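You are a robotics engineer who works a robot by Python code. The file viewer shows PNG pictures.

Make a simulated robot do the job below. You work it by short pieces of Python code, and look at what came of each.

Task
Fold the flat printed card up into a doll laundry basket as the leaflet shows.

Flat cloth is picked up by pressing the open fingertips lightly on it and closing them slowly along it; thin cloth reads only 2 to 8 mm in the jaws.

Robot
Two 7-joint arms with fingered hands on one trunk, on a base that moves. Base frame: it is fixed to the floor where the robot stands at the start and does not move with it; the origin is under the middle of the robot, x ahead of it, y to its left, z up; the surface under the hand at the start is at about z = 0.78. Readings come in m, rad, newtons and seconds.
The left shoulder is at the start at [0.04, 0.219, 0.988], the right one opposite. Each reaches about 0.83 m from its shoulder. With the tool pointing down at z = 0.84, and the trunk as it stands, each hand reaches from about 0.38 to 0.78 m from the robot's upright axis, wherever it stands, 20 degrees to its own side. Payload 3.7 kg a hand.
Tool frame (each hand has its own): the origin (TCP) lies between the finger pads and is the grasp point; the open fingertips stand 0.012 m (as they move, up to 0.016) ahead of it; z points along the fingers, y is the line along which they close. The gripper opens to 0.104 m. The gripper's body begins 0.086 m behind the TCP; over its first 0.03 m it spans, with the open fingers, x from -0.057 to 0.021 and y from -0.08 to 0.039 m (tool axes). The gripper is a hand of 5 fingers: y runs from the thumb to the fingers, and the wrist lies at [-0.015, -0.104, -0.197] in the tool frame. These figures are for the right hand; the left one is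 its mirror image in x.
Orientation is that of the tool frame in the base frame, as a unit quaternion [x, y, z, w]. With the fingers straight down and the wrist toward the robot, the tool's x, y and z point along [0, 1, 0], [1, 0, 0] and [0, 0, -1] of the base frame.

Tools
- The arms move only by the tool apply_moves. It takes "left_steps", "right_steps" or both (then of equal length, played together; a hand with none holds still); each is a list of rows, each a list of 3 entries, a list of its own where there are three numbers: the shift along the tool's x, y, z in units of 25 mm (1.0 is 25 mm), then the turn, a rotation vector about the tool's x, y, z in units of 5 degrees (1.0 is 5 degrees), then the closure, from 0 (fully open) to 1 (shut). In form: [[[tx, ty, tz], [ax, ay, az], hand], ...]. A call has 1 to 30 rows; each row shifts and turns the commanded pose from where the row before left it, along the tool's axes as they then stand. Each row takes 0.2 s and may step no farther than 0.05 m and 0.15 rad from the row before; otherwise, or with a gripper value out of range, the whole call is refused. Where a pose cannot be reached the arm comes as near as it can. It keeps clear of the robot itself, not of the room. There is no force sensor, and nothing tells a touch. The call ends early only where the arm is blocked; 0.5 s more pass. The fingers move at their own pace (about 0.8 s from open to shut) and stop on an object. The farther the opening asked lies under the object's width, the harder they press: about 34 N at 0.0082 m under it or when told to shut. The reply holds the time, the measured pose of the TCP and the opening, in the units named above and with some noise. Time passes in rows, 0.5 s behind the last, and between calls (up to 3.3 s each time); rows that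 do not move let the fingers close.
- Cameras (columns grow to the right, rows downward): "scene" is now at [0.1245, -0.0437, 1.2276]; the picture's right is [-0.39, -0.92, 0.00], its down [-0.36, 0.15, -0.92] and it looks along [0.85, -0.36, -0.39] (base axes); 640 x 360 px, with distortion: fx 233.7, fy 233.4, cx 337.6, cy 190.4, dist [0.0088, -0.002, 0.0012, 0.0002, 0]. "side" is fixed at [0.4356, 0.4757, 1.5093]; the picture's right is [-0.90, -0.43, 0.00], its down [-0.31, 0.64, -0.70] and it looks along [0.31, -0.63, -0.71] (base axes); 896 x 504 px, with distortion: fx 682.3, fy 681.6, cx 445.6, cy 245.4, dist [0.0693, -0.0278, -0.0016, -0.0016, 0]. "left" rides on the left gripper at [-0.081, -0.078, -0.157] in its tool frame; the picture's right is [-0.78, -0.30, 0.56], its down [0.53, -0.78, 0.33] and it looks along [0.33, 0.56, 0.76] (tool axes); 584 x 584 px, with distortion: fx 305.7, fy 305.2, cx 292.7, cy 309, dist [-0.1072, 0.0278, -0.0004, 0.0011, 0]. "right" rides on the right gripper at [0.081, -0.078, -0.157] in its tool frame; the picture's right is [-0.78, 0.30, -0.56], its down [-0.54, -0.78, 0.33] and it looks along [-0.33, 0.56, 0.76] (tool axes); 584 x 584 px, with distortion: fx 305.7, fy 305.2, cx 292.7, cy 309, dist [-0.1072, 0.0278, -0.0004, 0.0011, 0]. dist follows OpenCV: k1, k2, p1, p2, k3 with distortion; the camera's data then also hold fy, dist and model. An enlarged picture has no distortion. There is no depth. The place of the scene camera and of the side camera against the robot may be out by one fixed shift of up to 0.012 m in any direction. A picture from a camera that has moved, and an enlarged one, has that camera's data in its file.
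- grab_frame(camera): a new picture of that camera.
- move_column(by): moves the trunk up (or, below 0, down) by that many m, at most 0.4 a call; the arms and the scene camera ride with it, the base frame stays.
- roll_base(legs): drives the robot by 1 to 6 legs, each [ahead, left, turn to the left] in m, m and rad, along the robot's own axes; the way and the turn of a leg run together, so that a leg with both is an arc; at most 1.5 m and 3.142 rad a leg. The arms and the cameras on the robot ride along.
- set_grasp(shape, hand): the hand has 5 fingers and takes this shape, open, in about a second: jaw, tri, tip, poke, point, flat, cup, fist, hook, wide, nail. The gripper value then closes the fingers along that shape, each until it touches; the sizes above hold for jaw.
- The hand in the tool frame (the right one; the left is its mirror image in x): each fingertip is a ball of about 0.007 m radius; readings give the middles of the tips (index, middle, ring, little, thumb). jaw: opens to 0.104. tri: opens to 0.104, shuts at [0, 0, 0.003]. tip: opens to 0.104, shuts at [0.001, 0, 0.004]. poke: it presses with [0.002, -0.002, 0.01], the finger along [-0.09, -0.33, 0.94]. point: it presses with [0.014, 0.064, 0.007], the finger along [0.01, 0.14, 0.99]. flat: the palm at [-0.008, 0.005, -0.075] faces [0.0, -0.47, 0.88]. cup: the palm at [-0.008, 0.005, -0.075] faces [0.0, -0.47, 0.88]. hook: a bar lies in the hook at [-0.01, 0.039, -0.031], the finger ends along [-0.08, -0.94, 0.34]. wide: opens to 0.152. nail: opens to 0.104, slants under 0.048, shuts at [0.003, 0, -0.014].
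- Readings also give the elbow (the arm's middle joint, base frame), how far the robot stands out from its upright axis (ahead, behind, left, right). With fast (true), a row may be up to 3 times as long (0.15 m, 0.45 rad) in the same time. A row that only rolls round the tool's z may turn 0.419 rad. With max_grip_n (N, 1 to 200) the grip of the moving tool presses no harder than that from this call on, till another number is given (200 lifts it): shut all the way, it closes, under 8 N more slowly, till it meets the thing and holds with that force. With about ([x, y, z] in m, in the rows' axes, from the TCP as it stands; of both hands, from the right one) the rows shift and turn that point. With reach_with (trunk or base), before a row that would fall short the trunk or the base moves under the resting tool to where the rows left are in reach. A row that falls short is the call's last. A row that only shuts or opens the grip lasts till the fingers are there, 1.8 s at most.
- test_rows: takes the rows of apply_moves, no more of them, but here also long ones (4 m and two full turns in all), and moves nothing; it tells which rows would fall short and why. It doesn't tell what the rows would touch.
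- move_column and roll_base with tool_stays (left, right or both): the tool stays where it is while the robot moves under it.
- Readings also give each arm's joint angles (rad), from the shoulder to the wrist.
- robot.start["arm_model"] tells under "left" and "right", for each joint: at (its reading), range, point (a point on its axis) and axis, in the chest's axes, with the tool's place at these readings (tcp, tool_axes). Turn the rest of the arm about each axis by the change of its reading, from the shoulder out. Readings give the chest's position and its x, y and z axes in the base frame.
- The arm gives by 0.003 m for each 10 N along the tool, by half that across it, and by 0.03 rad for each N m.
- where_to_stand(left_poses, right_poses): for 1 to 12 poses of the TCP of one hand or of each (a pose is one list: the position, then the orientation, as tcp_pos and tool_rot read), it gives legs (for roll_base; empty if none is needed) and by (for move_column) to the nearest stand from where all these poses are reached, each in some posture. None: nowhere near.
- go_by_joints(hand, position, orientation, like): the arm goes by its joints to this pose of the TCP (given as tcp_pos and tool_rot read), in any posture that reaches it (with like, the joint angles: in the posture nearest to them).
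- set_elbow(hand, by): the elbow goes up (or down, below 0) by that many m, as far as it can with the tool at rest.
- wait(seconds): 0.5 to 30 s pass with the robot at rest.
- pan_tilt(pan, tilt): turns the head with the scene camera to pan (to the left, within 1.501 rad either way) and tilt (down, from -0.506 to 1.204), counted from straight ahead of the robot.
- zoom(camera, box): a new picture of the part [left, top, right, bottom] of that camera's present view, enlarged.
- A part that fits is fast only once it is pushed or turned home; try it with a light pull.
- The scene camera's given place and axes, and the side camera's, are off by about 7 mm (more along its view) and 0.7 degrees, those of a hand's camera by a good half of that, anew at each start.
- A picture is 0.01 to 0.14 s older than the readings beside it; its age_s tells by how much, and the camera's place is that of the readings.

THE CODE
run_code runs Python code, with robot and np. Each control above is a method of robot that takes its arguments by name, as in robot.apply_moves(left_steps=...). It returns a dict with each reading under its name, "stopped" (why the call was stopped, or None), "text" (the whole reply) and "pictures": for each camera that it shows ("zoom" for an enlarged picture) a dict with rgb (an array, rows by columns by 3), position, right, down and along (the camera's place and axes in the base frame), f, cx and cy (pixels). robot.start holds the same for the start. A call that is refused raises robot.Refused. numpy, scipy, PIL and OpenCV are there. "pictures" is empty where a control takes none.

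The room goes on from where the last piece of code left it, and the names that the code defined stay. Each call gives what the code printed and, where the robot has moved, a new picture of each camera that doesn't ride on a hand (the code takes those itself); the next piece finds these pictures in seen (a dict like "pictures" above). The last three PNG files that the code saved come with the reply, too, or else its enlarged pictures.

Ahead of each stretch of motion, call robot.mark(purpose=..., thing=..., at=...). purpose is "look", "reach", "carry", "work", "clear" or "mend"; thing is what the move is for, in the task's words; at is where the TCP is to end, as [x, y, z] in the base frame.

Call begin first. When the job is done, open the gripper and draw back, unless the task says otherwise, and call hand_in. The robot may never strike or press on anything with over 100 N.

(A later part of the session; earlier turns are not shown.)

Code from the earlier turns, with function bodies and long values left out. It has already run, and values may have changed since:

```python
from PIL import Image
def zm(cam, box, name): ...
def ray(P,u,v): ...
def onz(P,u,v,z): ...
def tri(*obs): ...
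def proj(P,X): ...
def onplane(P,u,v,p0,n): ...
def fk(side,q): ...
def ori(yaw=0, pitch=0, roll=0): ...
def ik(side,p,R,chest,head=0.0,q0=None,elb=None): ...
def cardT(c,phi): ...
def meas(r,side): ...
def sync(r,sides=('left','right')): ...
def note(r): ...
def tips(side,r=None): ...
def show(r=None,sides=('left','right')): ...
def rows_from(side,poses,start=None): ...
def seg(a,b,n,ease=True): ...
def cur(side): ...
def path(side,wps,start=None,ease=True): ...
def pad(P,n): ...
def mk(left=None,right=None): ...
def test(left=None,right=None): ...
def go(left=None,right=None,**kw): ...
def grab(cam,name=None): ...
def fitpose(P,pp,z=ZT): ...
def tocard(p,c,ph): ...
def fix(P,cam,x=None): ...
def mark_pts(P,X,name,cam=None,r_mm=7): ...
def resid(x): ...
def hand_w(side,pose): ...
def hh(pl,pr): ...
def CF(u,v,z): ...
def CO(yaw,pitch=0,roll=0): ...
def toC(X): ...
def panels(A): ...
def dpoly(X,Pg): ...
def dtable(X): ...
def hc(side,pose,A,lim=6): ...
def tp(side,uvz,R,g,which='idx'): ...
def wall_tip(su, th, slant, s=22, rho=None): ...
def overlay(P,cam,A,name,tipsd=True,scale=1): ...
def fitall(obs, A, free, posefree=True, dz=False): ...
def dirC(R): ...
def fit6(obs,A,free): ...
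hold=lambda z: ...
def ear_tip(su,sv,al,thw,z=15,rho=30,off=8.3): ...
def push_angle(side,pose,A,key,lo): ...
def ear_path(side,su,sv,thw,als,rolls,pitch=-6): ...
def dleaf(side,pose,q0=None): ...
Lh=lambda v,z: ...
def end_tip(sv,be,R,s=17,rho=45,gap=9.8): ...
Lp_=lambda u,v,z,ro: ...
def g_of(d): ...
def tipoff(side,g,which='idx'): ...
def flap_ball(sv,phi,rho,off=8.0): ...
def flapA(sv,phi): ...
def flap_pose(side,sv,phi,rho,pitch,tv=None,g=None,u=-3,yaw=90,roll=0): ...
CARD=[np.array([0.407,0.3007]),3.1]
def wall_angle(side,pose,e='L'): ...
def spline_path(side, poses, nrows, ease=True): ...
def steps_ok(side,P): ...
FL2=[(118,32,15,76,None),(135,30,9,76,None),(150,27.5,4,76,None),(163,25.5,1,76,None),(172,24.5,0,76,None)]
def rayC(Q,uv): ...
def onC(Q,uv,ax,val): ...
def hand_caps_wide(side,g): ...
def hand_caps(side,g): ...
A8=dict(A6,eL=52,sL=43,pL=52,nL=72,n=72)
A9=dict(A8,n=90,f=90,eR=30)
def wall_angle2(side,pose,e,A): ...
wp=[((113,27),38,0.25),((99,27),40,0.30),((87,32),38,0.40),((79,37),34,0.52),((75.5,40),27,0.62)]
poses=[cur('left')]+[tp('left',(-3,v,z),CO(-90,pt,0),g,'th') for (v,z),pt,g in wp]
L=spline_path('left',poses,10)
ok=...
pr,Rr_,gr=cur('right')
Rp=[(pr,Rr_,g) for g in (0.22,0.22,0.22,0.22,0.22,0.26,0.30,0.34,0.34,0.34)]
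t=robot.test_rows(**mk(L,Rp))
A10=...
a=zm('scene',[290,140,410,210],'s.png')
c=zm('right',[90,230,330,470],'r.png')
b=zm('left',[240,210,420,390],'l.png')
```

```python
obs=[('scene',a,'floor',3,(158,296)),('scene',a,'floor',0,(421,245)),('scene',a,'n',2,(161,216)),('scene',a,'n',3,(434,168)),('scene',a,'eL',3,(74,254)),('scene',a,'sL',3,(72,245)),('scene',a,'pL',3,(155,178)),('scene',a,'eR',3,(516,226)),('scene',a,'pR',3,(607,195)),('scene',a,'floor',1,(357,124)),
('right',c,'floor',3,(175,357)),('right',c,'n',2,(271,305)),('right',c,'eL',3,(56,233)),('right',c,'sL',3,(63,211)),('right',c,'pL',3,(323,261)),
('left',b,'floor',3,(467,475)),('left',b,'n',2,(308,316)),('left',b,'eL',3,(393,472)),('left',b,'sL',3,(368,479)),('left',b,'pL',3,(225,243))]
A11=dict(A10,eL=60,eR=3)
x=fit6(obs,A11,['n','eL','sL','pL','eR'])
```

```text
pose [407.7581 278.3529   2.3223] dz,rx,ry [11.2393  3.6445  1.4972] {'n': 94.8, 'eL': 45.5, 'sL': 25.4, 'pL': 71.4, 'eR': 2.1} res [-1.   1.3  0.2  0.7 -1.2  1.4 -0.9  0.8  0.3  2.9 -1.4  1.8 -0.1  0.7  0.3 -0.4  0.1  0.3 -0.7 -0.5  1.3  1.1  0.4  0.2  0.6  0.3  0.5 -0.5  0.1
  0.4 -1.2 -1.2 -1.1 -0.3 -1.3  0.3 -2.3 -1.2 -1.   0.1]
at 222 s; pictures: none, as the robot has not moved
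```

```python
obs2=obs+[('scene',a,'f',3,(397,89))]
x=fit6(obs2,A11,['n','f','eL','sL','pL','eR'])
CARD_old=[CARD[0].copy(),CARD[1]]
pr,Rr_,gr=cur('right')
CARD[0]=x[:2]/1000; CARD[1]=float(x[2])
print('right tcp in card',toC(pr),'tips',toC(tips('right')),'left tips',toC(tips('left')[[0,4]]))
cR=toC(pr)
A12=dict(A8,n=90,f=90,nL=88,fL=88,eR=1,eL=48)
FP=[flap_pose('left',1,*f) for f in [(100,32,20,76,None)]+FL2+[(180,23.5,0,76,None)]]
for roll in (0,-8,-14):
    # roll about the contact line, 20 mm above the tcp
    Rn=CO(0.7,2,roll); piv=np.array([0,0,-0.02]); P=(CF(cR[0],cR[1],47)-Rn@piv,Rn,0.28)
    print(roll,hc('right',P,A12,3),[hh(p_,P)[0] for p_ in FP],[min([v[1] for k,v in hc('right',P,dict(A12,**flapA(1,f)),40).items() if k=='pL'] or [40]) for f in (80,90,100,120)],dleaf('right',P))
```

```text
pose [407.7652 277.5575   1.7462] dz,rx,ry [12.2726  3.6955  0.2747] {'n': 95.8, 'f': 120.9, 'eL': 45.0, 'sL': 25.5, 'pL': 70.6, 'eR': 2.6} res [-0.8  0.7  0.7  1.1 -0.9  1.  -0.2  1.3  0.4  3.  -1.3  1.8 -0.4  1.   1.2  0.   1.5  0.7  0.8 -1.8  2.   0.6  0.9  0.1  0.7  0.3  0.5 -0.5 -0.5
  0.8 -1.9 -1.2 -1.5 -0.4 -1.3  0.4 -2.3 -1.2 -0.7 -0.8 -6.9  1.7]
right tcp in card [ 2.336   6.9502 41.    ] tips [[ 59.0123  15.0928  40.4653]
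 [ 55.3049  -1.6976  40.2754]
 [ 53.3612 -18.9624  44.6434]
 [ 52.3493 -34.4388  59.0544]
 [-57.5524   5.9748  39.936 ]] left tips [[ -2.251   53.0539  63.0181]
 [ -2.9529 101.2784  39.3799]]
0 {'n': ('th2', -7.5), 'f': ('mid2', -0.5)} [2, 0, -4, -7, -8, -7, -5] [-2.1, -0.4, 2.7, 12.2] (251, np.float64(0.0), np.float64(1.65), np.float64(-1.31))
-8 {'n': ('th2', -7.5), 'f': ('mid2', -1.4)} [11, 10, 6, 3, 2, 3, 4] [0.2, 0.7, 2.9, 11.4] (243, np.float64(0.0), np.float64(1.65), np.float64(-1.22))
-14 {'n': ('th2', -7.5), 'f': ('ring2', -2.5)} [18, 16, 13, 10, 9, 9, 11] [1.6, 1.5, 3.1, 10.8] (234, np.float64(0.0), np.float64(1.64), np.float64(-1.14))
at 222 s; pictures: none, as the robot has not moved
```

```python
CARD[0]=np.array([0.4078,0.2783]); CARD[1]=2.3
cR=toC(cur('right')[0]); print(cR)
Rn=CO(0,2,0)
Rp=[(CF(cR[0],cR[1],z),CO(0.7,2,0),g) for z,g in ((37,0.34),(31,0.34),(29,0.30))]+[(CF(cR[0],cR[1],30),CO(0.7,2,0),0.18),(CF(cR[0],cR[1],36),CO(0.7,2,0),0.06),(CF(cR[0],cR[1],45),CO(0.5,2,0),0.0),(CF(1,0,49),Rn,0.0),(CF(0,-14,48),Rn,0.0),(CF(0,-23,43),Rn,0.0)]
Lstart=tp('left',(-3,115,25),CO(-90,38,0),0.25,'th')
L=spline_path('left',[cur('left'),tp('left',(-3,108,26),CO(-90,31,0),0.45,'th'),Lstart],5)
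L=pad(L,len(Rp))
print(steps_ok('left',L),steps_ok('right',Rp),[hh(l,r_)[0] for l,r_ in zip(L,Rp)])
A12=dict(A8,eL=45)
print([hc('left',l,A12,5) for l in L[:5]])
print([hc('right',r_,A12,8) for r_ in Rp[4:]])
robot.mark(purpose='mend',thing='card, set down and gripped anew by its side walls after it slid',at=CF(0,-23,33).tolist())
go(L,Rp); show()
a=zm('scene',[290,135,420,215],'s.png'); c=zm('right',[100,200,400,500],'r.png'); b=zm('left',[240,200,440,400],'l.png')
overlay(a,'scene',A12,'s.png'); overlay(c,'right',A12,'r.png'); overlay(b,'left',A12,'l.png')
```

```text
[ 2.3385  6.1868 41.    ]
[0.004 0.051] [0.014 0.009] [35, 35, 34, 31, 31, 36, 43, 52, 57]
[{'eL': ('th3', -7.9), 'sL': ('th3', -7.6), 'pL': ('th3', -5.2)}, {'eL': ('th3', -1.1), 'sL': ('th3', -1.1), 'pL': ('th3', 1.4)}, {'eL': ('th3', 3.5), 'sL': ('th3', 3.5)}, {}, {}]
[{'n': ('th3', 1.1), 'f': ('mid3', 5.9)}, {}, {}, {}, {}]
t 223.9 stopped None chest [-0.0947, 0.4338, 1.0718] base [-0.0985, 0.4352, -0.354]
left tcp [0.4011 0.3561 0.8378] err mm [-0.5 -2.1  0.6] rot err [0.2 0.2 0.1] w 0.081 q [0.494, 0.7, -0.475, 1.756, 1.768, -0.869, -0.909] elb [0.2083, 0.7656, 0.8613]
   tips tool [[-0.0004, 0.0468, 0.0043], [0.0089, -0.0043, -0.0471], [0.0251, -0.007, -0.0552], [0.0356, -0.0094, -0.0615], [-0.0005, -0.0473, 0.0042]]
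   idx,thumb world [0.4024 0.3165 0.8631] [0.3991 0.3908 0.8055]
right tcp [0.4077 0.2557 0.8235] err mm [-1.   0.4 -1. ] rot err [0.1 0.2 0.1] w 0.1515 q [1.199, 0.377, -1.26, 1.696, 0.737, -1.311, 0.859] elb [0.0994, 0.0224, 0.9651]
   tips tool [[0.0057, 0.0825, -0.0144], [-0.0116, 0.0823, -0.0131], [-0.0265, 0.0842, -0.0181], [-0.0466, 0.0786, -0.0378], [0.0002, -0.084, -0.0156]]
   idx,thumb world [0.4894 0.2648 0.8405] [0.3233 0.2523 0.8365]
at 224 s; pictures: scene, side, s.png, r.png, l.png
```

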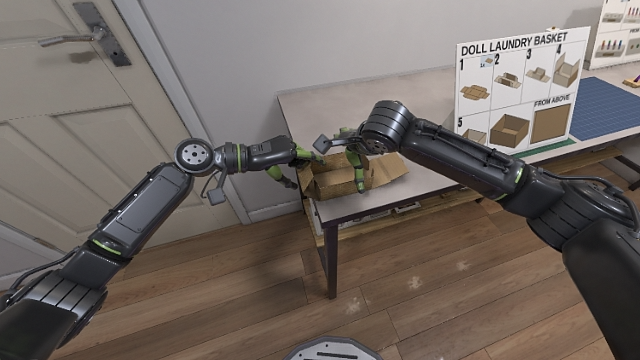

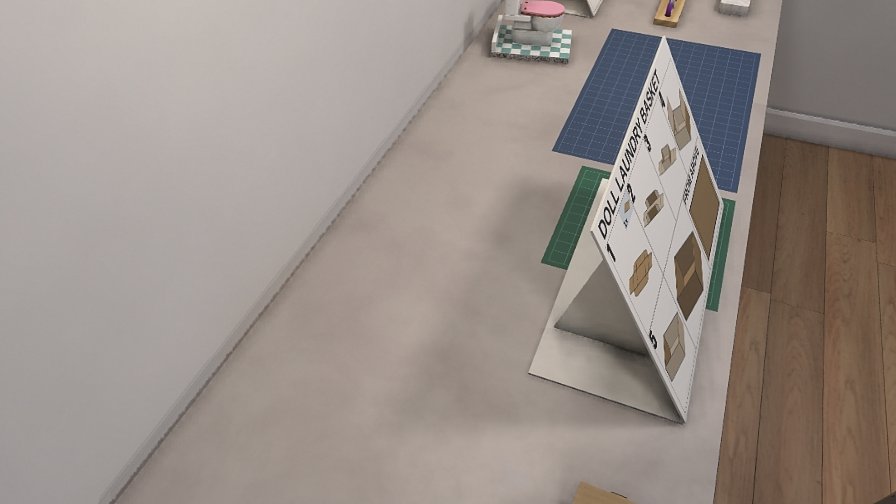

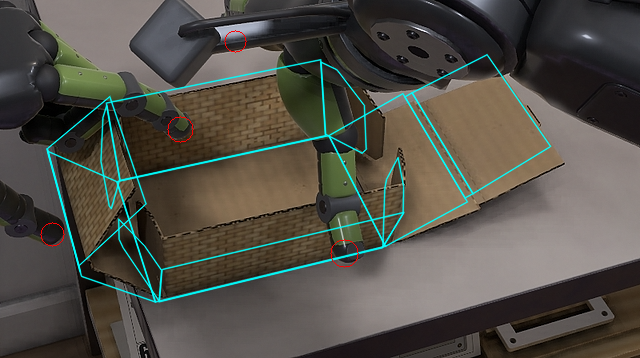

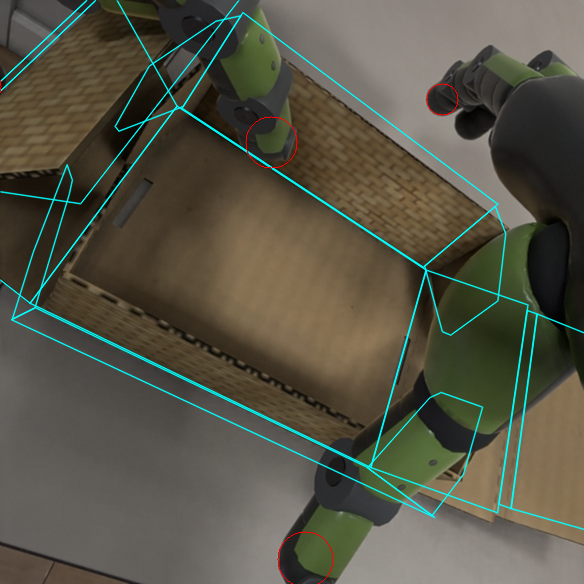

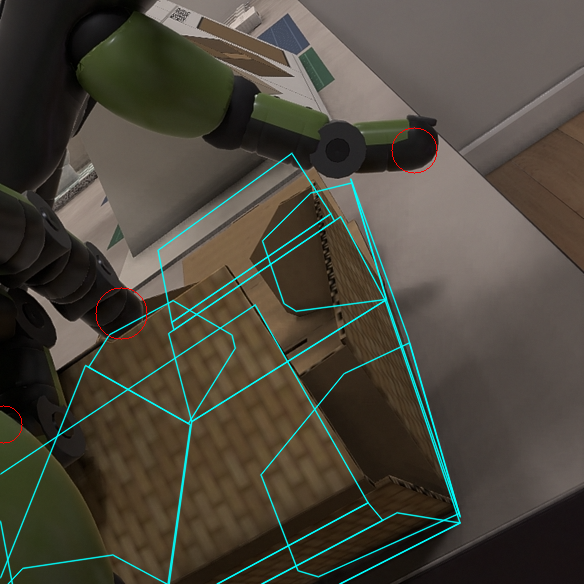

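```python
Image.fromarray(a['rgb']).save('s.png'); Image.fromarray(c['rgb']).save('r.png'); Image.fromarray(b['rgb']).save('l.png')
```

```text
at 224 s; pictures: s.png, r.png, l.png
```

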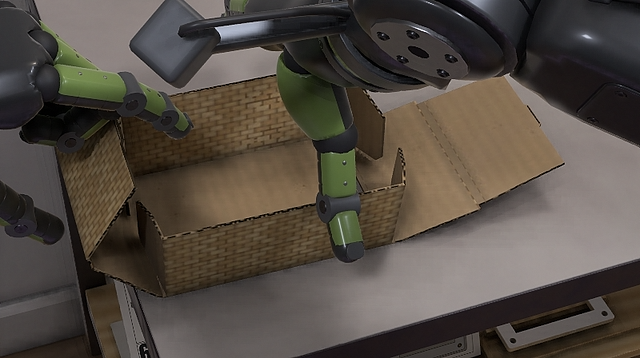

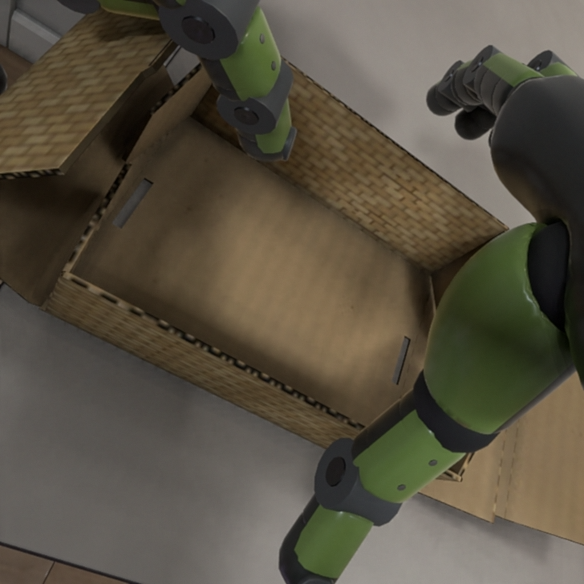

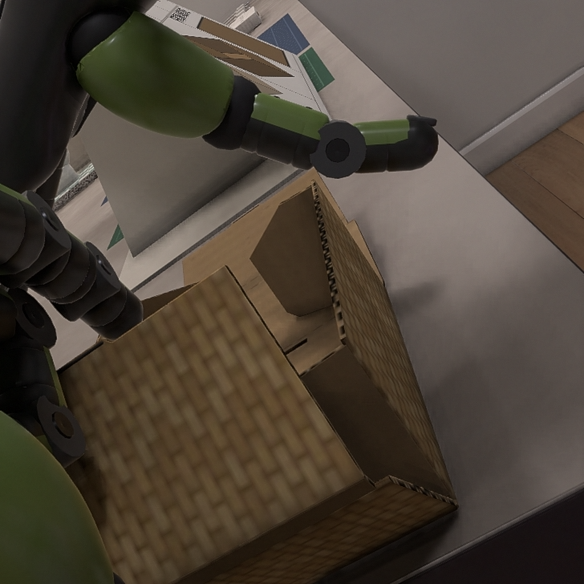

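```python
obs=[('scene',a,'floor',3,(163,296)),('scene',a,'floor',0,(394,241)),('scene',a,'n',2,(164,238)),('scene',a,'n',3,(404,183)),('scene',a,'eL',3,(92,268)),('scene',a,'sL',3,(89,259)),('scene',a,'pL',3,(134,188)),('scene',a,'eR',3,(479,207)),('scene',a,'eR',2,(414,102)),('scene',a,'pR',3,(564,164)),
('right',c,'floor',3,(42,307)),('right',c,'n',2,(65,274)),('right',c,'pL',3,(62,171)),('right',c,'f',3,(507,227)),('right',c,'floor',1,(431,270)),('right',c,'floor',2,(191,115)),('right',c,'eR',3,(492,520)),
('left',b,'floor',3,(457,506)),('left',b,'n',2,(343,341)),('left',b,'n',3,(315,183)),('left',b,'eL',3,(390,478)),('left',b,'sL',3,(371,482)),('left',b,'pL',3,(226,266))]
x=fit6(obs,dict(A12,n=88,f=80,eR=15),['n','f','eL','sL','pL','eR'])
r_=fitall(obs,dict(A12,n=88,f=80,eR=15),['n','f','eL','sL','pL','eR'])
Q=fix(c,'right')
print([onC(Q,uv,2,0) for uv in ((144,178),(153,182),(121,227),(112,222),(406,336),(410,338),(398,385),(394,383))])
```

```text
pose [407.2718 273.6408   2.4044] dz,rx,ry [2.0802 0.0227 0.2718] {'n': 88.0, 'f': 82.9, 'eL': 46.6, 'sL': 28.1, 'pL': 50.0, 'eR': 13.7} res [ 0.2  1.2 -0.3  0.7 -0.3  1.9 -0.6  1.6 -0.1  1.2 -1.1  0.7 -0.   0.9 -0.4  0.8 -0.4 -0.4 -1.3  1.   0.5  1.3  0.7  0.7  0.4 -0.4  0.6  0.   1.9
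  2.1 -1.8 -1.6  2.5 -0.1 -0.9 -1.  -0.1  0.4 -1.6  1.4 -0.8  0.4 -2.5 -1.5 -0.8  0.9]
pose [407.9846 273.0753   2.3223] {'n': 88.3, 'f': 81.8, 'eL': 48.2, 'sL': 22.0, 'pL': 52.8, 'eR': 15.1} res [ 0.7  1.8 -0.3  1.6  0.1  2.6 -0.6  2.6  1.4  1.2  0.1  0.9 -0.2  1.1 -0.6  1.1 -0.4 -0.4 -1.5  0.6  1.5  1.4  1.5  0.9  0.5 -0.5 -0.1 -0.   1.3
  2.4 -1.4 -0.8  1.9 -0.7 -0.5  0.8  0.5  2.3 -0.8  3.4 -0.9  0.8 -2.3 -0.8 -0.7  1.6]
[array([10.4, 61.5,  0. ]), array([10.9, 58.1,  0. ]), array([-10.7,  58.3,   0. ]), array([-10.7,  61.6,   0. ]), array([  9.8, -66.5,   0. ]), array([ 10. , -68.8,   0. ]), array([-12. , -69.3,   0. ]), array([-12.1, -67.1,   0. ])]
at 224 s; pictures: none, as the robot has not moved
```

```python
CARD[0]=np.array([0.4076,0.2734]); CARD[1]=2.35
A12=dict(A8,n=88,f=82,eL=47,sL=26,pL=50,nL=88,fL=85,eR=14)
Rhold=(CF(1.5,-23,32),CO(0,2,0),0.35)
wp=[((108,23),40,0.25),((97,26),43,0.27),((87,32),43,0.30),((80,36),41,0.38),((76,39),36,0.50),((75.5,40),29,0.60)]
poses=[cur('left')]+[tp('left',(-3,v,z),CO(-90,pt,0),g,'th') for (v,z),pt,g in wp]
L=spline_path('left',poses,12); print(steps_ok('left',L))
for P in L:
    a_=max(47,wall_angle2('left',P,'L',A12) or 47)
    A=dict(A12,eL=a_); n_,X_,R_=hand_w('left',P); m=np.array([not s.startswith('th') for s in n_])
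    d=(dpoly(toC(X_)[m],panels(A)['pL'])-R_[m]*1000-0.75)
    print(np.round(toC(P[0]+P[1]@tipoff('left',P[2],'th'))),np.round(toC(P[0]+P[1]@tipoff('left',P[2]))),a_,np.round(panels(A)['pL'][2][1:]),round(d.min(),1),n_[m][d.argmin()],hh(P,Rhold),hc('left',P,A,6).get('table'))
t=robot.test_rows(**mk(L,None)); print(t['text'])
FP=[flap_pose('left',1,*f) for f in [(100,32,20,76,None)]+FL2+[(180,23.5,0,76,None)]]
print([hh(p_,Rhold)[0] for p_ in FP],[min([v[1] for k,v in hc('right',Rhold,dict(A12,**flapA(1,f)),40).items() if k=='pL'] or [40]) for f in (80,90,100,120)])
```

```text
[0.007 0.052]
[ -3. 116.  24.] [-3. 45. 81.] 47 [77. 84.] 1.8 mid (53, 'idx3', 'th1') None
[ -3. 112.  23.] [-3. 41. 81.] 47 [77. 84.] -0.4 mid (49, 'idx3', 'th1') None
[ -3. 106.  23.] [-3. 37. 82.] 47 [77. 84.] -3.0 mid (46, 'idx3', 'th1') None
[-3. 99. 25.] [-3. 33. 85.] 52.0 [70. 84.] 0.5 mid (41, 'idx3', 'palm') None
[-3. 93. 29.] [-3. 29. 89.] 61.0 [57. 83.] 8.9 mid (36, 'idx3', 'palm') None
[-3. 86. 32.] [-3. 24. 90.] 72.0 [41. 80.] 11.2 idx3 (32, 'idx3', 'palm') None
[-3. 80. 36.] [-3. 22. 86.] 83.0 [26. 73.] 5.2 idx3 (31, 'idx3', 'palm') None
[-3. 77. 38.] [-3. 24. 80.] 87.0 [21. 70.] 2.3 idx3 (33, 'idx2', 'palm') None
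[-3. 76. 39.] [-3. 25. 75.] 89.0 [18. 69.] -0.1 idx3 (35, 'idx2', 'palm') None
[-3. 75. 40.] [-3. 27. 71.] 90.0 [17. 68.] -2.5 idx3 (35, 'mid', 'palm') None
[-3. 75. 40.] [-3. 28. 68.] 90.0 [17. 68.] -5.0 idx3 (35, 'mid', 'palm') None
[-3. 76. 40.] [-3. 29. 66.] 89.0 [18. 69.] -7.7 idx3 (35, 'mid', 'palm') None
every row is in reach
left fingertips at the last pose, as now bent (base frame): [[0.405, 0.284, 0.857], [0.411, 0.353, 0.877], [0.426, 0.36, 0.883], [0.437, 0.366, 0.888], [0.401, 0.366, 0.812]]
[32, 30, 26, 23, 22, 23, 24] [23.2, 23.3, 25.1, 33.2]
at 224 s; pictures: scene, side
```

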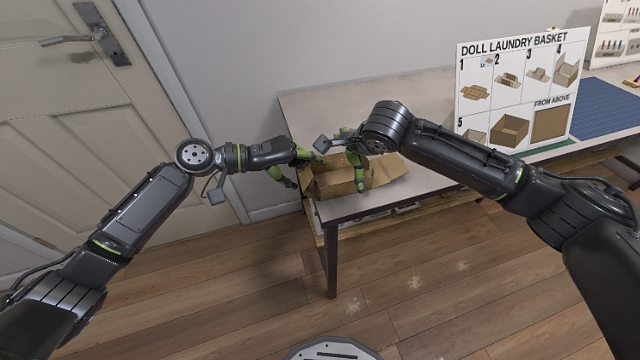

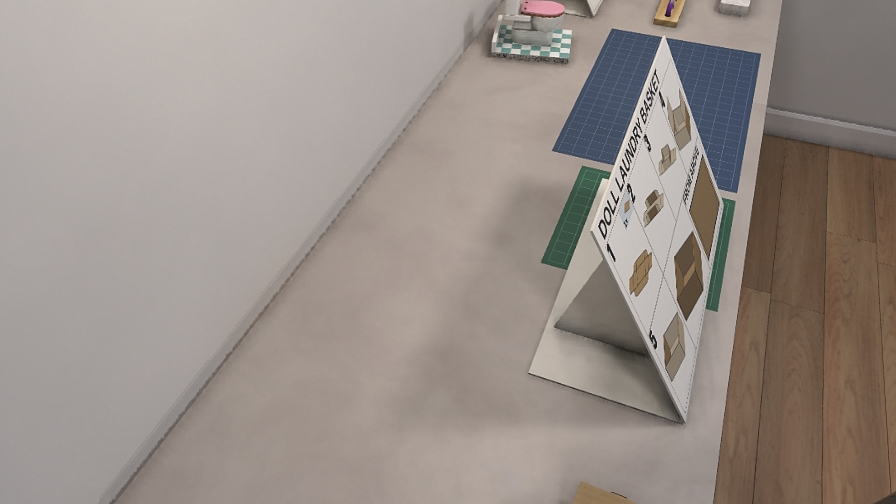

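```python
Rn=CO(0,2,0)
Rp=[(CF(1.5,v,z),Rn,g) for v,z,g in ((-21,43,0.08),(-23,42,0.17),(-23,41,0.25),(-23,39,0.31),(-23,36,0.35),(-23,32,0.35),(-23,32,0.35))]
go(None,Rp); show(sides=('right',)); print(toC(tips('right')))
A13=dict(A12,n=93,f=93,eR=2)
a=zm('scene',[290,135,420,215],'s.png'); c=zm('right',[100,200,400,500],'r.png'); b=zm('left',[240,200,440,400],'l.png')
overlay(a,'scene',A13,'s.png'); overlay(c,'right',A13,'r.png'); overlay(b,'left',A13,'l.png')
```

```text
t 226.8 stopped None chest [-0.0951, 0.4339, 1.0718] base [-0.0985, 0.4352, -0.354]
right tcp [0.4086 0.2507 0.8141] err mm [-1.4  0.2  0.6] rot err [0.  0.1 0.1] w 0.0937 q [1.18, 0.386, -1.264, 1.686, 0.726, -1.286, 0.846] elb [0.0958, 0.0244, 0.9599]
   tips tool [[0.0052, 0.0558, 0.0032], [-0.0115, 0.0529, 0.0039], [-0.0283, 0.0504, -0.0018], [-0.0432, 0.0505, -0.0154], [0.0, -0.0575, 0.0022]]
   idx,thumb world [0.4642 0.2583 0.8127] [0.3513 0.2483 0.81  ]
[[ 55.9355 -17.4414  31.2211]
 [ 53.0836 -34.1449  30.415 ]
 [ 50.4233 -50.9528  36.0185]
 [ 50.102  -65.8631  49.6038]
 [-57.3295 -22.8006  28.5302]]
at 227 s; pictures: scene, side, s.png, r.png, l.png
```

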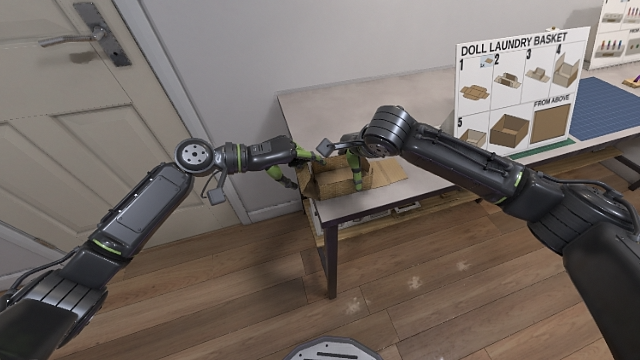

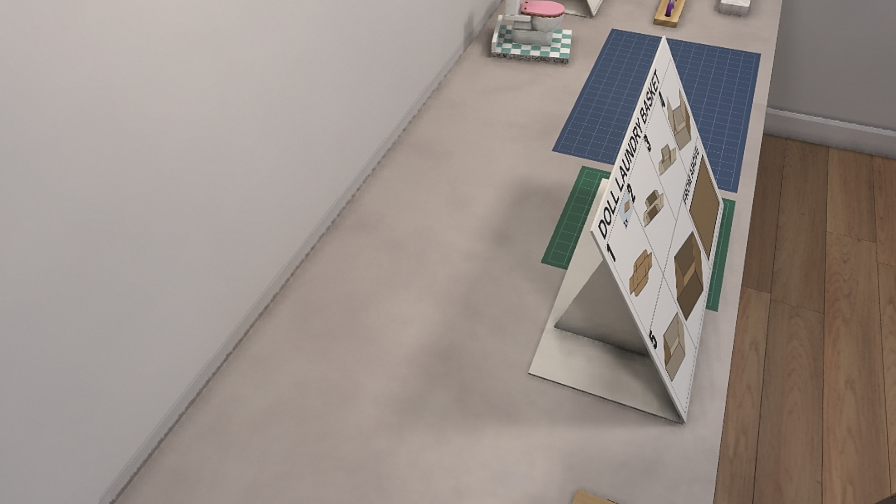

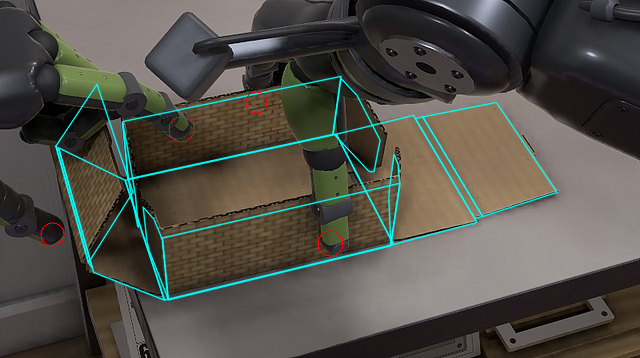

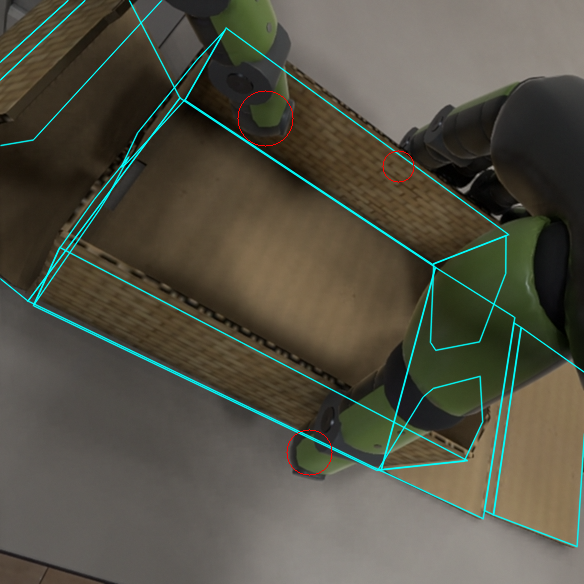

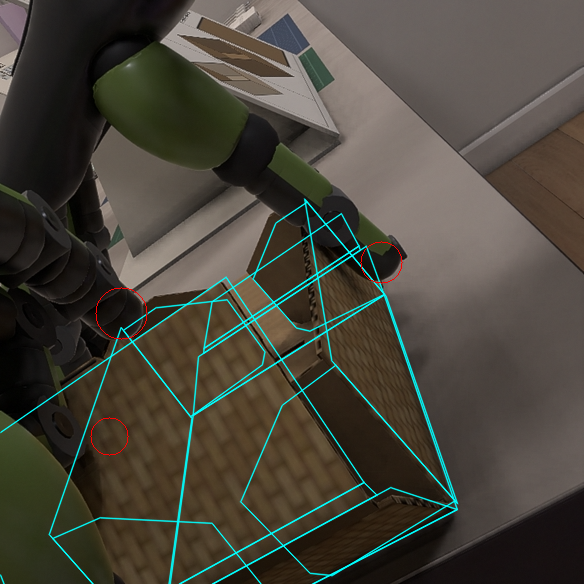

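```python
robot.mark(purpose='work',thing='left end wall of the card',at=L[-1][0].tolist())
go(L[:6]); show()
A13=dict(A12,n=97,f=92,eR=2,eL=70)
a=zm('scene',[290,135,420,215],'s.png'); c=zm('right',[60,200,360,500],'r.png'); b=zm('left',[240,200,440,400],'l.png')
overlay(a,'scene',A13,'s.png'); overlay(c,'right',A13,'r.png'); overlay(b,'left',A13,'l.png')
```

```text
t 229.2 stopped None chest [-0.0951, 0.4337, 1.0718] base [-0.0985, 0.4352, -0.354]
left tcp [0.4023 0.3291 0.8445] err mm [ 0.  -0.5 -1. ] rot err [-0.  0. -0.] w 0.0722 q [0.497, 0.611, -0.469, 1.709, 1.789, -0.838, -0.974] elb [0.2057, 0.7407, 0.8459]
   tips tool [[0.0002, 0.0426, 0.0042], [0.0089, -0.0043, -0.0471], [0.0253, -0.0076, -0.0557], [0.0356, -0.0094, -0.0615], [0.0002, -0.0454, 0.0036]]
   idx,thumb world [0.4039 0.295  0.8704] [0.4012 0.3599 0.811 ]
right tcp [0.4079 0.2498 0.8129] err mm [-2.1 -0.7 -0.6] rot err [-0.   0.1  0. ] w 0.0931 q [1.18, 0.386, -1.264, 1.682, 0.724, -1.285, 0.846] elb [0.0912, 0.0249, 0.9635]
   tips tool [[0.0052, 0.0558, 0.0032], [-0.0115, 0.0529, 0.0039], [-0.0282, 0.0527, -0.0009], [-0.0427, 0.0582, -0.0199], [0.0, -0.0575, 0.0022]]
   idx,thumb world [0.4635 0.2573 0.8116] [0.3506 0.2474 0.8087]
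at 229 s; pictures: scene, side, s.png, r.png, l.png
```

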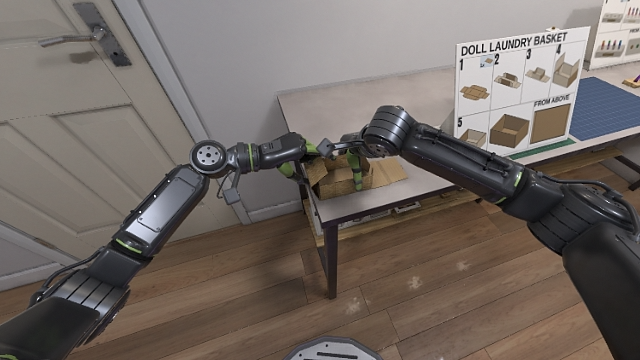

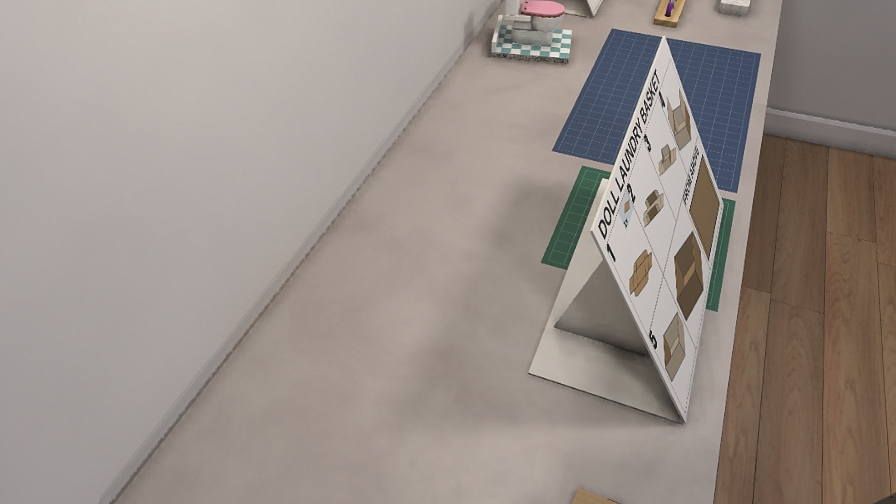

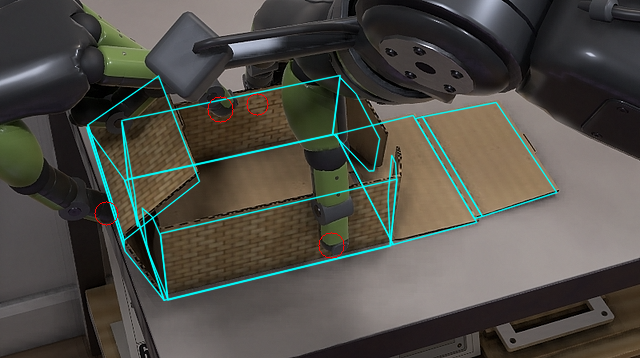

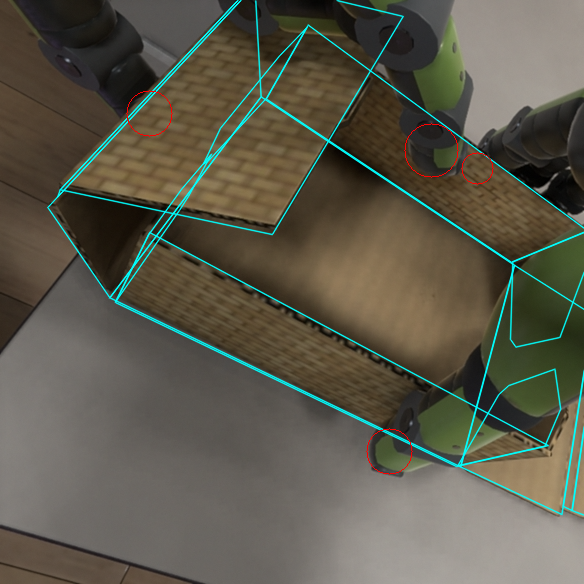

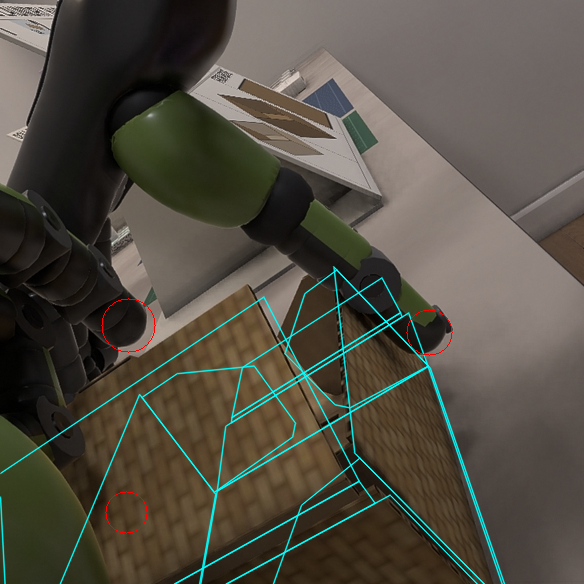

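```python
F100=flap_pose('left',1,96,32,21,75.5,None)
L2=spline_path('left',[cur('left')]+L[6:]+[F100],8); print(steps_ok('left',L2),[round(p[2],2) for p in L2])
pr,Rn,gr=cur('right')
Rp=[(pr,Rn,0.35)]*4+[(CF(0.5,-23,32),Rn,0.315),(CF(-0.5,-23,32),Rn,0.315)]
go(L2,Rp); show(); print(toC(tips('right')))
A13=dict(A12,n=91,f=91,eR=2,eL=90,sL=45,pL=51)
a=zm('scene',[295,145,375,210],'s.png'); c=zm('right',[110,230,290,410],'r.png'); b=zm('left',[240,220,420,400],'l.png')
overlay(a,'scene',A13,'s.png'); overlay(c,'right',A13,'r.png'); overlay(b,'left',A13,'l.png')
```

```text
[0.003 0.062] [0.35, 0.43, 0.5, 0.56, 0.6, 0.63, 0.65, 0.66]
t 231.5 stopped None chest [-0.0945, 0.4335, 1.0721] base [-0.0985, 0.4352, -0.354]
left tcp [0.4031 0.328  0.8357] err mm [ 0.7  0.8 -0.2] rot err [-0.2  0.1  0.1] w 0.0335 q [0.771, 0.656, -0.716, 1.74, 1.463, -1.0, -0.532] elb [0.2536, 0.7322, 0.896]
   tips tool [[-0.0012, 0.0245, 0.0046], [0.0084, -0.0047, -0.0495], [0.0253, -0.0076, -0.0557], [0.037, -0.0081, -0.0624], [0.0003, -0.025, 0.003]]
   idx,thumb world [0.4029 0.3035 0.8403] [0.4024 0.3502 0.8239]
right tcp [0.4075 0.2515 0.8128] err mm [-0.5  1.1 -0.7] rot err [-0.   0.2  0. ] w 0.097 q [1.176, 0.386, -1.265, 1.689, 0.719, -1.286, 0.852] elb [0.0912, 0.0249, 0.9635]
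   tips tool [[0.006, 0.059, 0.002], [-0.0116, 0.0577, 0.0038], [-0.0281, 0.054, -0.0006], [-0.0431, 0.0553, -0.0182], [-0.0006, -0.0599, 0.0015]]
   idx,thumb world [0.4662 0.2599 0.8126] [0.3478 0.2484 0.8094]
[[ 58.0357 -15.8766  31.1331]
 [ 56.7926 -33.4778  29.3048]
 [ 52.9577 -49.9751  33.5981]
 [ 53.7097 -64.9639  51.2396]
 [-60.8222 -22.4806  27.9371]]
at 232 s; pictures: scene, side, s.png, r.png, l.png
```

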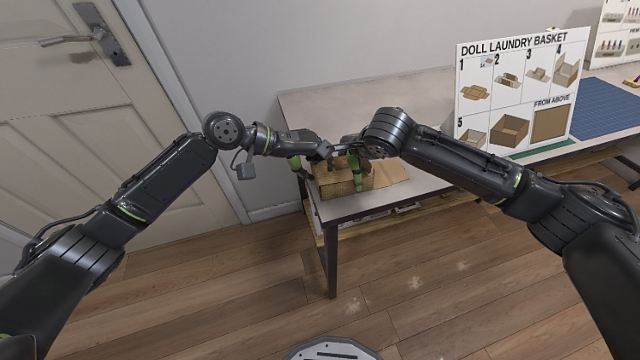

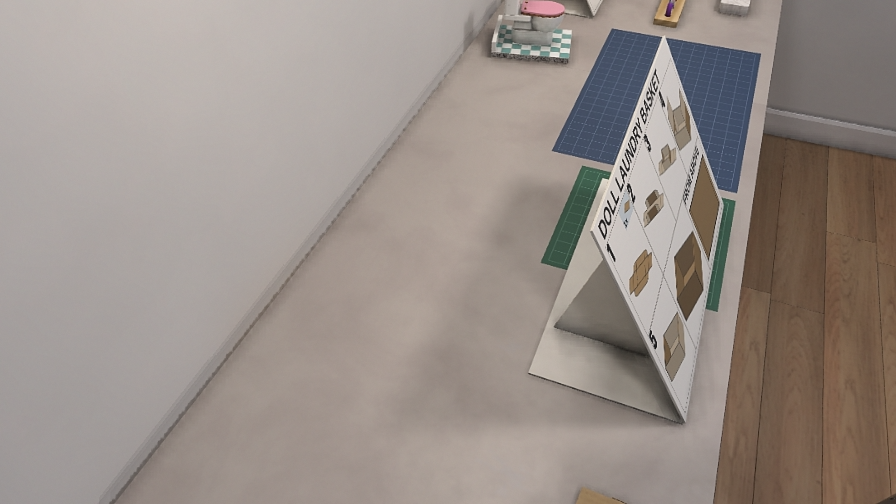

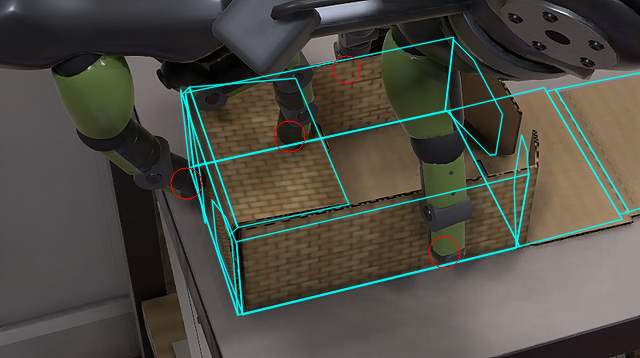

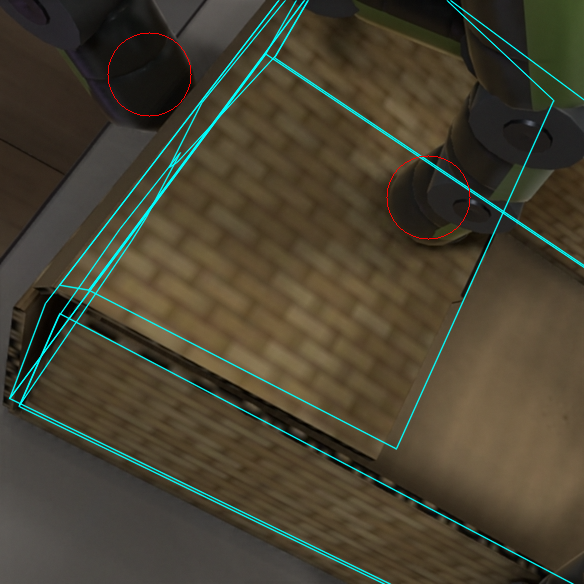

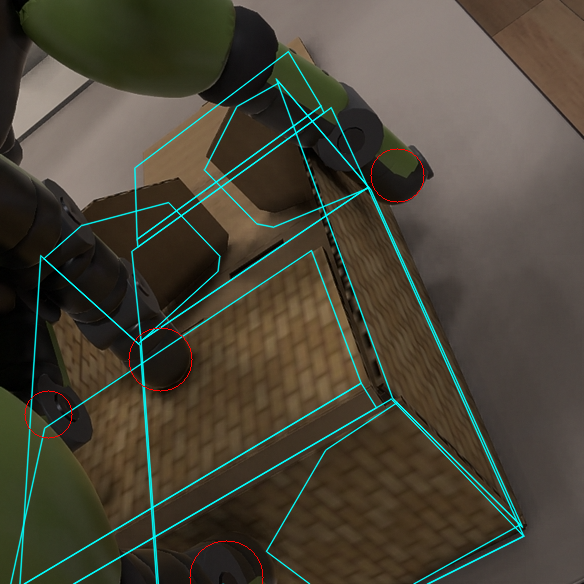

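```python
b=zm('left',[320,285,400,365],'l.png'); c=zm('right',[105,295,245,395],'r.png'); a=zm('scene',[312,165,348,200],'s.png')
```

```text
at 232 s; pictures: l.png, r.png, s.png
```

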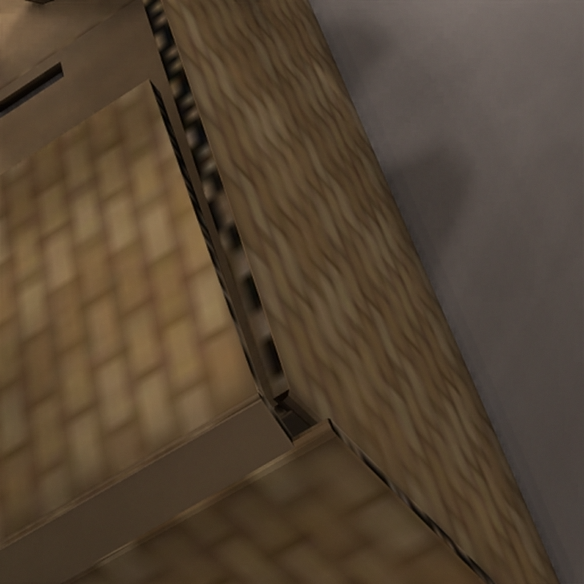

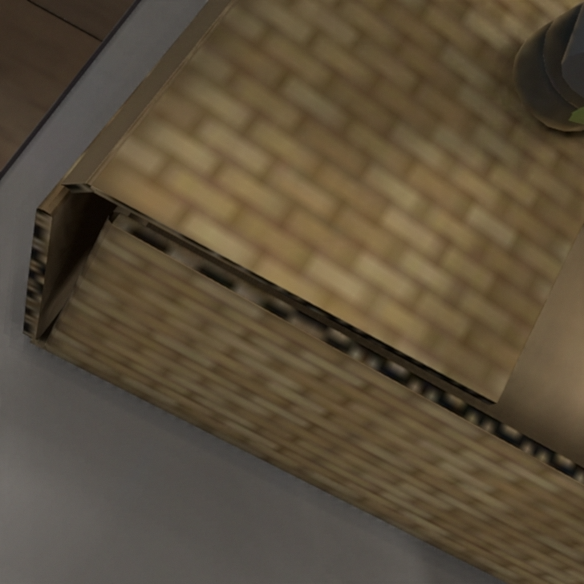

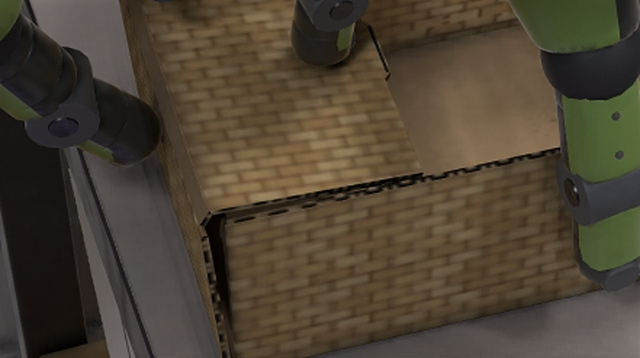

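```python
FL3=[(118,32,15,74.5,None),(135,30,9,74.5,None),(150,27.5,4,74.5,None),(163,25.5,1,74.5,None),(172,24.5,0,74.5,None)]
FP3=[flap_pose('left',1,*f) for f in FL3]
L=spline_path('left',[cur('left')]+FP3,8)
L+=[(CF(-3,65,31),CO(-90,0,0),1.0)]*2
print(steps_ok('left',L),[round(p[2],2) for p in L],min(hh(l,cur('right'))[0] for l in L))
Rp=[(CF(-2,-23,32),cur('right')[1],0.315)]
robot.mark(purpose='work',thing='left inner flap of the card',at=L[-1][0].tolist())
go(L,Rp); show(); print(toC(tips('left')))
b=zm('left',[300,290,400,390],'l.png'); c=zm('right',[95,265,195,365],'r.png'); a=zm('scene',[305,158,348,200],'s.png')
```

```text
[0.005 0.058] [0.67, 0.68, 0.7, 0.74, 0.78, 0.83, 0.87, 0.92, 1.0, 1.0] 21
t 234.1 stopped None chest [-0.0956, 0.4327, 1.0698] base [-0.0985, 0.4352, -0.354]
left tcp [0.4033 0.3367 0.814 ] err mm [ 1.4 -1.5  1.5] rot err [-0.1 -0.2  0.2] w 0.0129 q [0.97, 0.576, -0.892, 1.669, 1.29, -1.286, -0.337] elb [0.2879, 0.6952, 0.9261]
   tips tool [[-0.0029, 0.0089, 0.0029], [0.009, -0.0012, -0.0579], [0.0258, -0.0052, -0.0642], [0.038, -0.006, -0.07], [-0.0012, -0.0069, 0.0005]]
   idx,thumb world [0.4008 0.3277 0.8111] [0.4018 0.3435 0.8135]
right tcp [0.4055 0.2494 0.813 ] err mm [-1.  -0.9 -0.5] rot err [0.  0.3 0.2] w 0.0987 q [1.176, 0.391, -1.264, 1.696, 0.723, -1.29, 0.852] elb [0.0921, 0.0221, 0.9619]
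   tips tool [[0.0057, 0.0563, 0.0025], [-0.0109, 0.054, 0.0035], [-0.028, 0.0512, -0.0006], [-0.043, 0.0589, -0.0216], [-0.0006, -0.0599, 0.0015]]
   idx,thumb world [0.4615 0.2576 0.8122] [0.3458 0.2461 0.8097]
[[ -4.5629  54.5085  29.6071]
 [  7.0662  64.7701  90.4325]
 [ 23.8291  68.8332  96.7905]
 [ 36.0036  69.6816 102.637 ]
 [ -2.9194  70.3184  31.9809]]
at 234 s; pictures: scene, side, l.png, r.png, s.png
```

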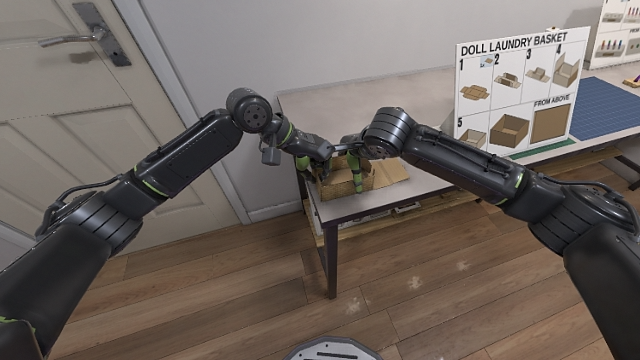

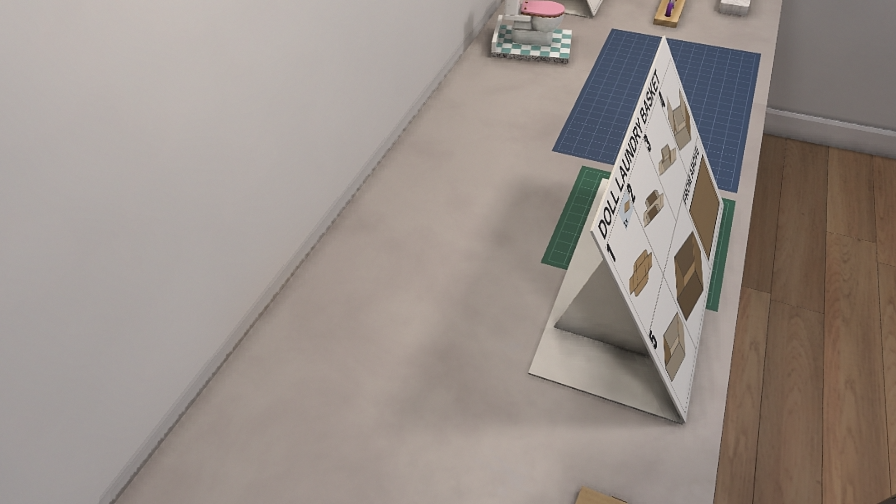

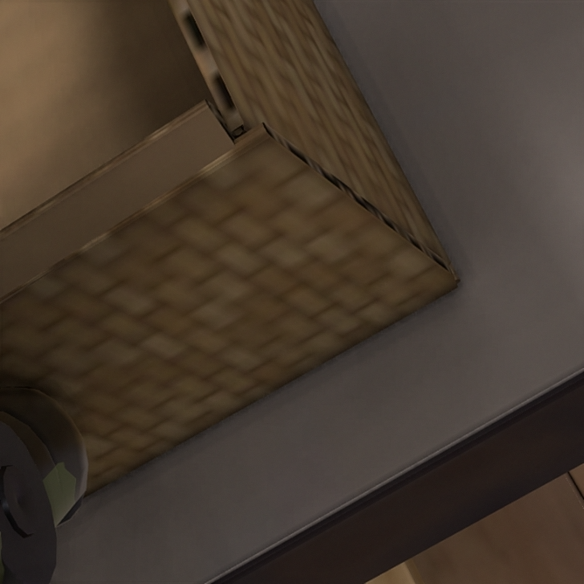

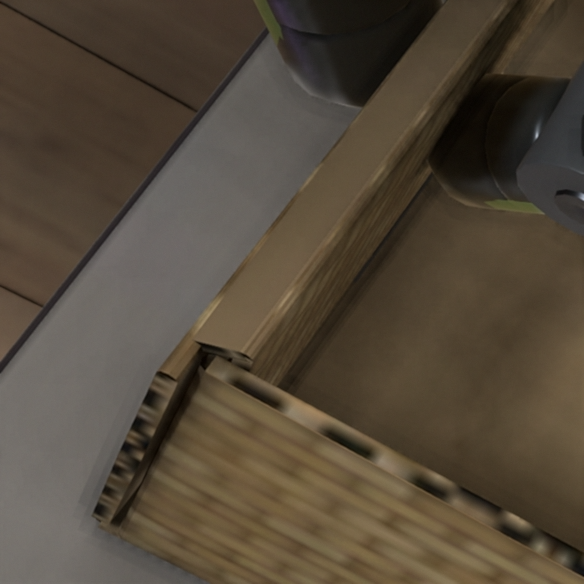

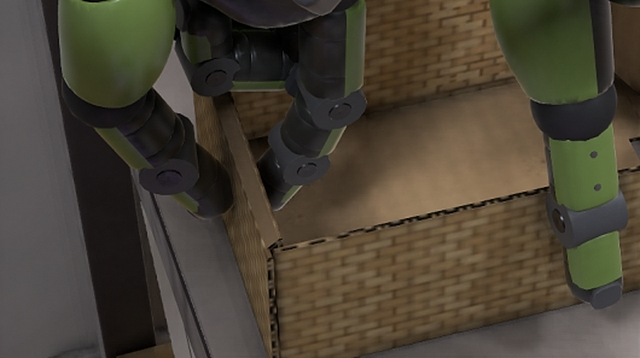

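```python
c0=zm('right',[110,300,160,350],'r0.png')
R0=CO(-90,0,0)
robot.mark(purpose='work',thing='left roll of the card, pressing its tab into the slot',at=CF(-3,63,22).tolist())
go([(CF(-3,63.5,z),R0,1.0) for z in (29,27,25,24)]); show(sides=('left',)); print(toC(tips('left')))
c1=zm('right',[110,300,160,350],'r1.png'); a=zm('scene',[305,158,348,200],'s.png')
Image.fromarray(np.hstack([c0['rgb'],c1['rgb']])).save('r.png')
c=zm('right',[130,230,230,330],'r2.png')
```

```text
t 235.2 stopped None chest [-0.0963, 0.4328, 1.0713] base [-0.0985, 0.4353, -0.354]
left tcp [0.4032 0.3354 0.812 ] err mm [ 1.2 -1.3  6.5] rot err [-0.2 -0.2  0.2] w 0.0116 q [0.969, 0.571, -0.894, 1.658, 1.288, -1.279, -0.346] elb [0.2897, 0.6923, 0.9243]
   tips tool [[-0.0016, 0.0073, 0.0012], [0.0078, -0.0016, -0.0594], [0.0258, -0.0052, -0.0642], [0.0372, -0.0064, -0.0709], [-0.0003, -0.0083, 0.0008]]
   idx,thumb world [0.4019 0.328  0.8108] [0.4025 0.3437 0.8112]
[[ -3.4277  54.8187  29.3236]
 [  5.7081  63.9936  89.923 ]
 [ 23.6784  67.6668  94.7786]
 [ 35.0484  68.9281 101.5182]
 [ -2.1756  70.424   29.6649]]
at 235 s; pictures: scene, side, s.png, r.png, r2.png
```

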